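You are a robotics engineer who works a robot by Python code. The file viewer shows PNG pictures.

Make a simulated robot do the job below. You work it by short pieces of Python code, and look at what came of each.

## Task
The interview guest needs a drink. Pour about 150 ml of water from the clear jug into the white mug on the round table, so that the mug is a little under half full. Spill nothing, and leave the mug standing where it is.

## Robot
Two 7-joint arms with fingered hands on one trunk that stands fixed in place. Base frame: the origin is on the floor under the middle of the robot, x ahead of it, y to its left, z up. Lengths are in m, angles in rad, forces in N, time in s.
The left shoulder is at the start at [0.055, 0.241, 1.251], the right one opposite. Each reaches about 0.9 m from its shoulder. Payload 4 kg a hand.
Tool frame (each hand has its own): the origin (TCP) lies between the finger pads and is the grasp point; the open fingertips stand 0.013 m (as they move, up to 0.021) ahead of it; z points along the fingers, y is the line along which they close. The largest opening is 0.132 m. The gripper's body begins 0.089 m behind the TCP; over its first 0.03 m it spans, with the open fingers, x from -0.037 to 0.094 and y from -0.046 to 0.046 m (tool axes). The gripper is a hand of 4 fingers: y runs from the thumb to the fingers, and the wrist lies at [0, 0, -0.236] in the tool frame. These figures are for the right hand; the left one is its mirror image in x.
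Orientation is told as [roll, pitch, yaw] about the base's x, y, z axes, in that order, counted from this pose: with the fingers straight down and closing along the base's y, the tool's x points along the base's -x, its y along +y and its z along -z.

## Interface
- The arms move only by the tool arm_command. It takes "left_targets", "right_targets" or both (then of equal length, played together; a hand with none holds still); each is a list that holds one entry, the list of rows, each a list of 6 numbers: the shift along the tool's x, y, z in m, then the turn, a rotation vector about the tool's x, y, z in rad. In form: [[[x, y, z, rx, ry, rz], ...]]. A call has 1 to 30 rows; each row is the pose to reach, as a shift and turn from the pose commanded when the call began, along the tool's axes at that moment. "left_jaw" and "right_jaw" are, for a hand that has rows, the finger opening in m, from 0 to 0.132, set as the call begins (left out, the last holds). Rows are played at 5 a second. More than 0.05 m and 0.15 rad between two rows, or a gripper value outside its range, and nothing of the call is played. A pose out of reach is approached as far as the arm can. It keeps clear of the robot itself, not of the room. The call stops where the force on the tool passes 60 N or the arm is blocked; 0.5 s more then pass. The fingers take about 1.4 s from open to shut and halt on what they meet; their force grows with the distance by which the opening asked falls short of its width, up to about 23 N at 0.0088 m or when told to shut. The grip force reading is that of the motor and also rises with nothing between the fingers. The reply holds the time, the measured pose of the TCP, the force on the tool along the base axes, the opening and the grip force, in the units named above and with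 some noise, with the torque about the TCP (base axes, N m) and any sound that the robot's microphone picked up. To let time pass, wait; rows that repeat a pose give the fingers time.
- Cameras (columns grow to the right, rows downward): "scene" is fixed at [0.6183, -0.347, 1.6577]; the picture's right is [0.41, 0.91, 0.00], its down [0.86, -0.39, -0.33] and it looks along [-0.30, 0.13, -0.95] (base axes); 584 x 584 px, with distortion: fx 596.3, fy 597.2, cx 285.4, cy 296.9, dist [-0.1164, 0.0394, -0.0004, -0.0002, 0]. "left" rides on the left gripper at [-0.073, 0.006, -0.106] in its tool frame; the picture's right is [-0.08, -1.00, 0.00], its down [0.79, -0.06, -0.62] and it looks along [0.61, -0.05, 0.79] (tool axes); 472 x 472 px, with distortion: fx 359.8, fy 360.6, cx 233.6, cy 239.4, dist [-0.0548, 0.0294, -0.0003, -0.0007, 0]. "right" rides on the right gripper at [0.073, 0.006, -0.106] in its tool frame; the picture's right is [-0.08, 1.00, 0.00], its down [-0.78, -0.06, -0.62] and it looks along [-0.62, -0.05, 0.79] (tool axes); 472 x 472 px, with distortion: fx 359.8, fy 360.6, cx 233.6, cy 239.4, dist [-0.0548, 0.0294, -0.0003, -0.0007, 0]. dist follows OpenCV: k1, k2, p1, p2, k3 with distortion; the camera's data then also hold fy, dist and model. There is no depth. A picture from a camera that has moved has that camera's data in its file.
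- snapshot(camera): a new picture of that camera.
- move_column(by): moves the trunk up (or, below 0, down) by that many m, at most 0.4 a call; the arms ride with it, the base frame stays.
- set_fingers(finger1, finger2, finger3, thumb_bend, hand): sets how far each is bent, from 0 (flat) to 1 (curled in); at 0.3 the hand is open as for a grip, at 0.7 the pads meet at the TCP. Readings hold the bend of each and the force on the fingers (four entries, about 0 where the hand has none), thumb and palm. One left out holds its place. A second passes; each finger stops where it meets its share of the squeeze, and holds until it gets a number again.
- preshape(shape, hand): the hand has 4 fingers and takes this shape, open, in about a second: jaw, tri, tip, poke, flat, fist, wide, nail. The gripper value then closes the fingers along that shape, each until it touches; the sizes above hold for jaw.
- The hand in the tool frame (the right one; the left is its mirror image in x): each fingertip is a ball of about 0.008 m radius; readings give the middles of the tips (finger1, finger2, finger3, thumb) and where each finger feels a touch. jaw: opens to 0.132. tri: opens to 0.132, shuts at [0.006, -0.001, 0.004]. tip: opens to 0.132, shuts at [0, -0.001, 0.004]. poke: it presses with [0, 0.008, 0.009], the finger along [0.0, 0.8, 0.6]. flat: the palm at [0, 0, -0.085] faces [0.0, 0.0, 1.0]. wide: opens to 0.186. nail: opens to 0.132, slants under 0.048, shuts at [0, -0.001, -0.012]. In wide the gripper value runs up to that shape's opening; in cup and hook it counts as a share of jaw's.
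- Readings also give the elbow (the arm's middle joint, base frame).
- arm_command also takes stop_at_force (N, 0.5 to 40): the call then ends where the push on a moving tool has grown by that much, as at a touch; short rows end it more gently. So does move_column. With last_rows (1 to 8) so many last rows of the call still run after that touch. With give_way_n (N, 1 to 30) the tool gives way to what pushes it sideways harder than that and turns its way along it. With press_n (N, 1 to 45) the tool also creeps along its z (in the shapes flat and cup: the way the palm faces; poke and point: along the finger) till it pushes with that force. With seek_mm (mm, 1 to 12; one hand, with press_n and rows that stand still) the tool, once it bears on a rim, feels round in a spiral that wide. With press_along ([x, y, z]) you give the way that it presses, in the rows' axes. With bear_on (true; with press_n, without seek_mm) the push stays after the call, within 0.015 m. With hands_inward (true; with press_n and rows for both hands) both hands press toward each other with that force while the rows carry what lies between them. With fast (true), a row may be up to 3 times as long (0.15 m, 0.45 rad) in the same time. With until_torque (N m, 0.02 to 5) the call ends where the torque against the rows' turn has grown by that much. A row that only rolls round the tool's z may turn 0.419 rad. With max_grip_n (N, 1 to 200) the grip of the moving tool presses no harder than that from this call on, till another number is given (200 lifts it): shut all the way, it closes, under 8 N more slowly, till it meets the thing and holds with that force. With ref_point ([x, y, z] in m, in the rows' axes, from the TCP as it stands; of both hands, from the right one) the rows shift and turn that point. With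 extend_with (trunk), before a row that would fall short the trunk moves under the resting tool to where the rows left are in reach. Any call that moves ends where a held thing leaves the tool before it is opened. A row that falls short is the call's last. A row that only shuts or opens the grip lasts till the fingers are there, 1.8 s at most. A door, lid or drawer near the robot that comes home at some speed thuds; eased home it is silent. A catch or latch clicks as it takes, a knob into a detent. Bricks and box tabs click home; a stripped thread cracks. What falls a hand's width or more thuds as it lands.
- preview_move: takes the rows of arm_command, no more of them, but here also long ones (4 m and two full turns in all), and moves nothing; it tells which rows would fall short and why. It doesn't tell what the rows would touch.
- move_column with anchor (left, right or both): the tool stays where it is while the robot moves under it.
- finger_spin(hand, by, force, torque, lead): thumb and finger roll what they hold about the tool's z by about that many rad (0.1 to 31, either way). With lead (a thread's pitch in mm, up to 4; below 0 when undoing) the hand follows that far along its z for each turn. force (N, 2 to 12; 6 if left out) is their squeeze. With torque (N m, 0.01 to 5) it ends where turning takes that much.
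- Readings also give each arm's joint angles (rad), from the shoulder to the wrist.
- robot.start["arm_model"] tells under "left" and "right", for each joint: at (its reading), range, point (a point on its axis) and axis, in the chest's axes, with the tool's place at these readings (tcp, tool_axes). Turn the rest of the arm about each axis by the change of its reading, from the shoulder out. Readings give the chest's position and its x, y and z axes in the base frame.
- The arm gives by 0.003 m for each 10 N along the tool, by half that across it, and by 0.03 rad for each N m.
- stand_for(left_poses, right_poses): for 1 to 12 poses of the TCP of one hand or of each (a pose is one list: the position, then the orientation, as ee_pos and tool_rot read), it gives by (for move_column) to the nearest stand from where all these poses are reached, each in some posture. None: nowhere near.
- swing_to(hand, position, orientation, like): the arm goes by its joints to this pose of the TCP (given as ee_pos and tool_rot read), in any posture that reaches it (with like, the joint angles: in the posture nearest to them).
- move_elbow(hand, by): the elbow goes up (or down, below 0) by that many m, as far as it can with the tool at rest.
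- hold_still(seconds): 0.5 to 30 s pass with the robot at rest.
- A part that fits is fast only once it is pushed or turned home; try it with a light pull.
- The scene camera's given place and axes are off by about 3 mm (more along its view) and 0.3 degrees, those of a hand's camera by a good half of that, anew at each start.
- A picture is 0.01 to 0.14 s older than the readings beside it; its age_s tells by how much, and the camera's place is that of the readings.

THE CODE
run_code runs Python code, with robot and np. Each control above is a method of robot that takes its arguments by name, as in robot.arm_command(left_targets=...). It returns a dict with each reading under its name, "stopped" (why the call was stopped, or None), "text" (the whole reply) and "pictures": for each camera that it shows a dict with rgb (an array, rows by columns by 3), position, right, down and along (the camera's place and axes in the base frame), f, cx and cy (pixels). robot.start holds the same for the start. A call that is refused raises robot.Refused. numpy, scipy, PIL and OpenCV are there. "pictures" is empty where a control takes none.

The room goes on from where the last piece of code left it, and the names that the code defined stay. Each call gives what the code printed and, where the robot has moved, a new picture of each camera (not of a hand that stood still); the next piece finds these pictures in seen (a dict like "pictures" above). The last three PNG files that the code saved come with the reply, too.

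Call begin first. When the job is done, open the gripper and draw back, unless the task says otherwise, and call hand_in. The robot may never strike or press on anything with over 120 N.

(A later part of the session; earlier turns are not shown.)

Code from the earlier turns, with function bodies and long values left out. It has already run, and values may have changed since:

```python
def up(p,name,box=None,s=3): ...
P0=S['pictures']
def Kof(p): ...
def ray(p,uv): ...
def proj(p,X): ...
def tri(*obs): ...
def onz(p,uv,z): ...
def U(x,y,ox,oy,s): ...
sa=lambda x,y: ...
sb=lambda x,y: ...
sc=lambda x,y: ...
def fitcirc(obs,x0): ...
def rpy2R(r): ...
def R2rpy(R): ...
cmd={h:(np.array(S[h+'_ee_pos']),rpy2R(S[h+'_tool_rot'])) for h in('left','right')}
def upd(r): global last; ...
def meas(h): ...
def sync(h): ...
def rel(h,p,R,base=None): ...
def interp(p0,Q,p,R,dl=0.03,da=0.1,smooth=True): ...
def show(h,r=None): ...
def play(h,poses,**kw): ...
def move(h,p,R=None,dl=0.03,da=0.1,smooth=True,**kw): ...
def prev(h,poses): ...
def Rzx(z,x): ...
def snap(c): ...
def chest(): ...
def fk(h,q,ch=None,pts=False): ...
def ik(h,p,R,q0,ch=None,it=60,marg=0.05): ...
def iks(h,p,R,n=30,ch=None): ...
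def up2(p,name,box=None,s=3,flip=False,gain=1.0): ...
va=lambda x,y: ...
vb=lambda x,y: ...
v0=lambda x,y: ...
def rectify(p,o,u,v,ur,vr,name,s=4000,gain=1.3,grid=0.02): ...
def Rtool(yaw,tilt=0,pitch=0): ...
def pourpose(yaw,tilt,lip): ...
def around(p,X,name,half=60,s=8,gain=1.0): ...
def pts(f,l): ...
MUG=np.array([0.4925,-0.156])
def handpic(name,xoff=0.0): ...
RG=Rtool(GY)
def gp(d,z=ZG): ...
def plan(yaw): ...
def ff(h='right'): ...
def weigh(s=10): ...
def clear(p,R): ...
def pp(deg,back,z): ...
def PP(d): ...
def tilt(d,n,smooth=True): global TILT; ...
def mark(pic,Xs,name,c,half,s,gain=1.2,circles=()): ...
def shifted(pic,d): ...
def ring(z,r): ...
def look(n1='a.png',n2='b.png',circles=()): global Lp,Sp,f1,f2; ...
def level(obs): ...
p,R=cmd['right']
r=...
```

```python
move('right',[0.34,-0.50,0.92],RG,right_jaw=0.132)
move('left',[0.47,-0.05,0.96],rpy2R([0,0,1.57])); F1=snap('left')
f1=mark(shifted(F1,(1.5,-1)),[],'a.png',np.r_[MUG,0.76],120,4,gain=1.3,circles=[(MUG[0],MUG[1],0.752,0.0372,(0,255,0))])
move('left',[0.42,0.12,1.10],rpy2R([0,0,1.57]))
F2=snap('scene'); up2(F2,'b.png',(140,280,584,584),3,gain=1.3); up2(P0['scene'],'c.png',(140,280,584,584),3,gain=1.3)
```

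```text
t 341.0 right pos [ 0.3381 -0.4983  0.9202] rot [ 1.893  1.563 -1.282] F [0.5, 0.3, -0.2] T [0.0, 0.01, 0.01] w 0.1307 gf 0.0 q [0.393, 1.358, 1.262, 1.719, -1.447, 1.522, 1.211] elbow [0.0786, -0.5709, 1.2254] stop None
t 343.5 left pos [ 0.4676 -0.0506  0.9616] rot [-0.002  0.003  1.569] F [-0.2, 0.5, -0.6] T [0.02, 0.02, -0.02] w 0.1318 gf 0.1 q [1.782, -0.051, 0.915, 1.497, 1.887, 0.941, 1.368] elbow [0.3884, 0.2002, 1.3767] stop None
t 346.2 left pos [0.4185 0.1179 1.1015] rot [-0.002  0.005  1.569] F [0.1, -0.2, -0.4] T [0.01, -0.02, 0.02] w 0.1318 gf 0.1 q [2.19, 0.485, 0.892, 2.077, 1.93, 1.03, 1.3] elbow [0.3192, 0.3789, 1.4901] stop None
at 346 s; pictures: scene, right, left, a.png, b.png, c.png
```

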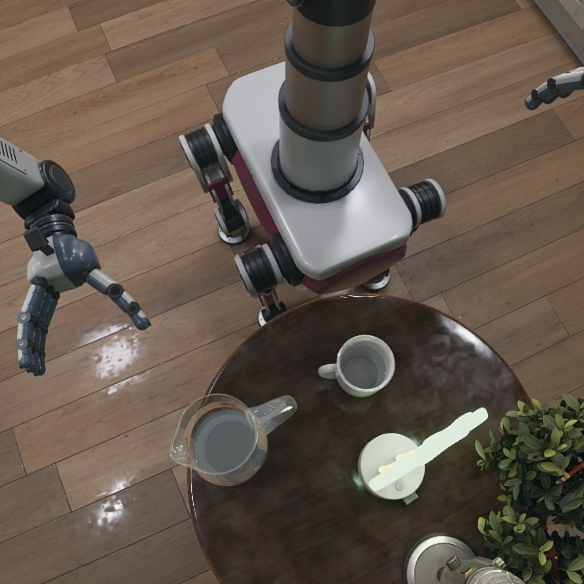

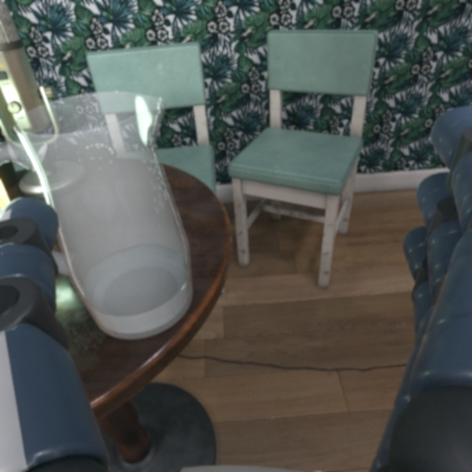

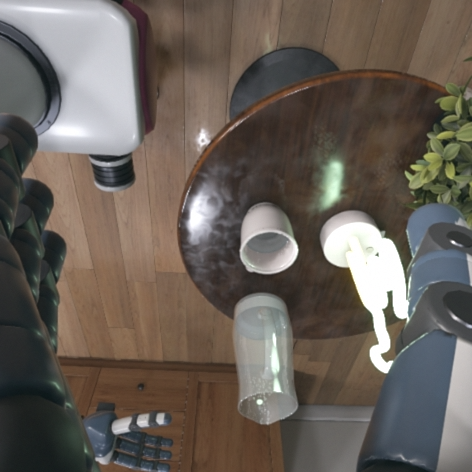

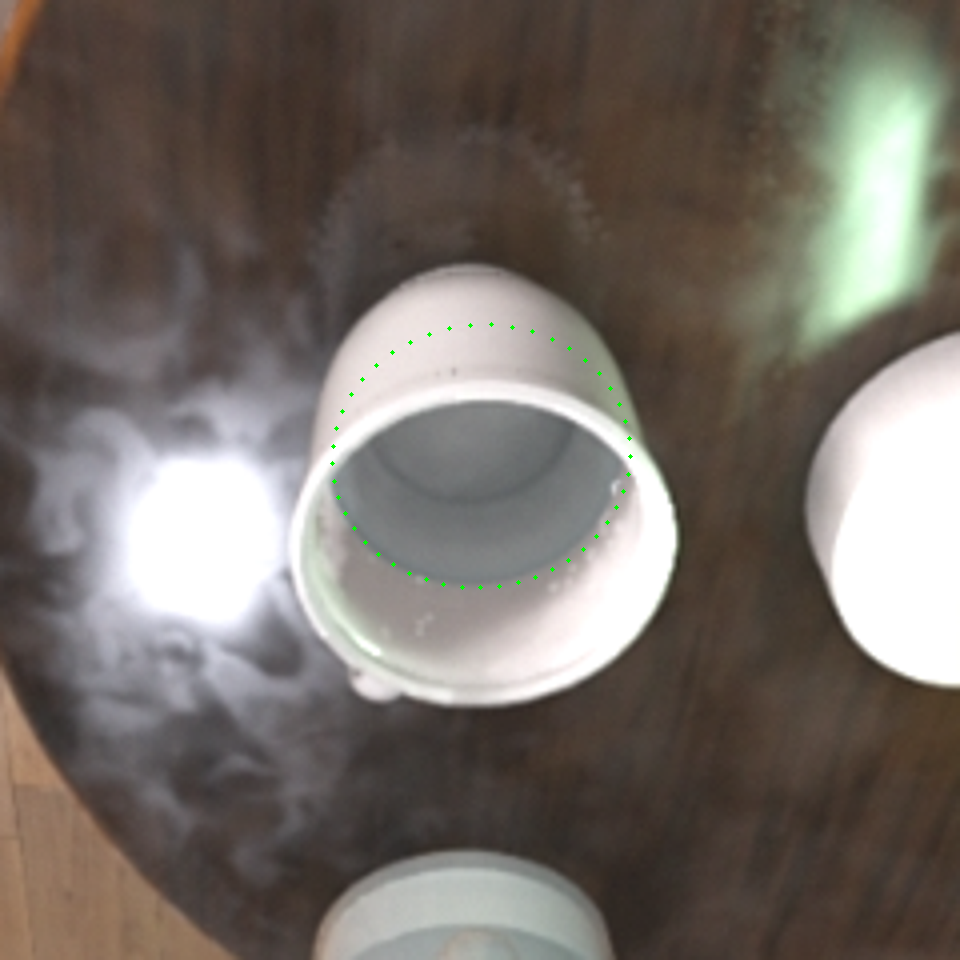

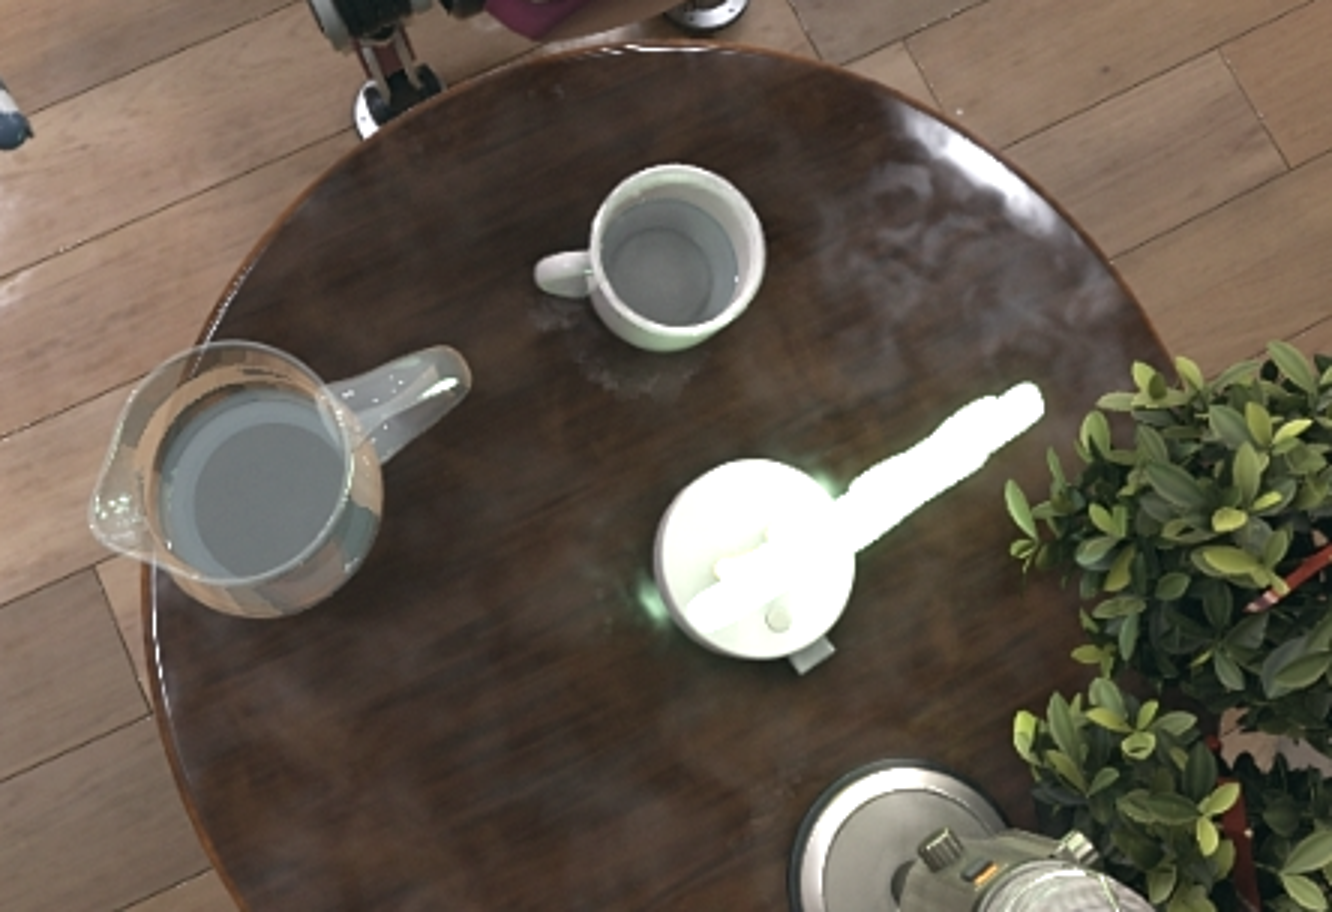

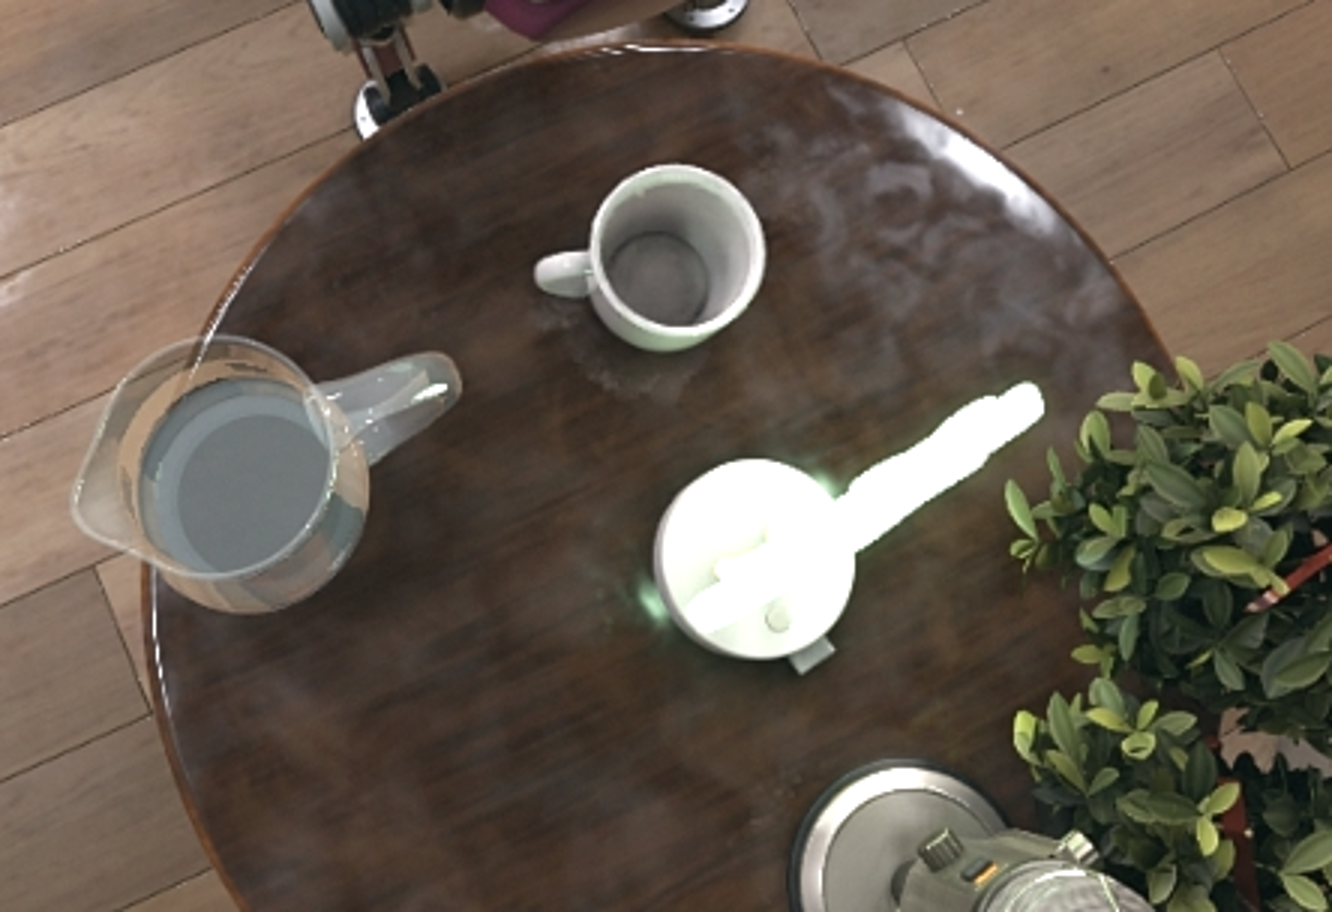

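Request:
hand_in()

```text
Handed in.
```

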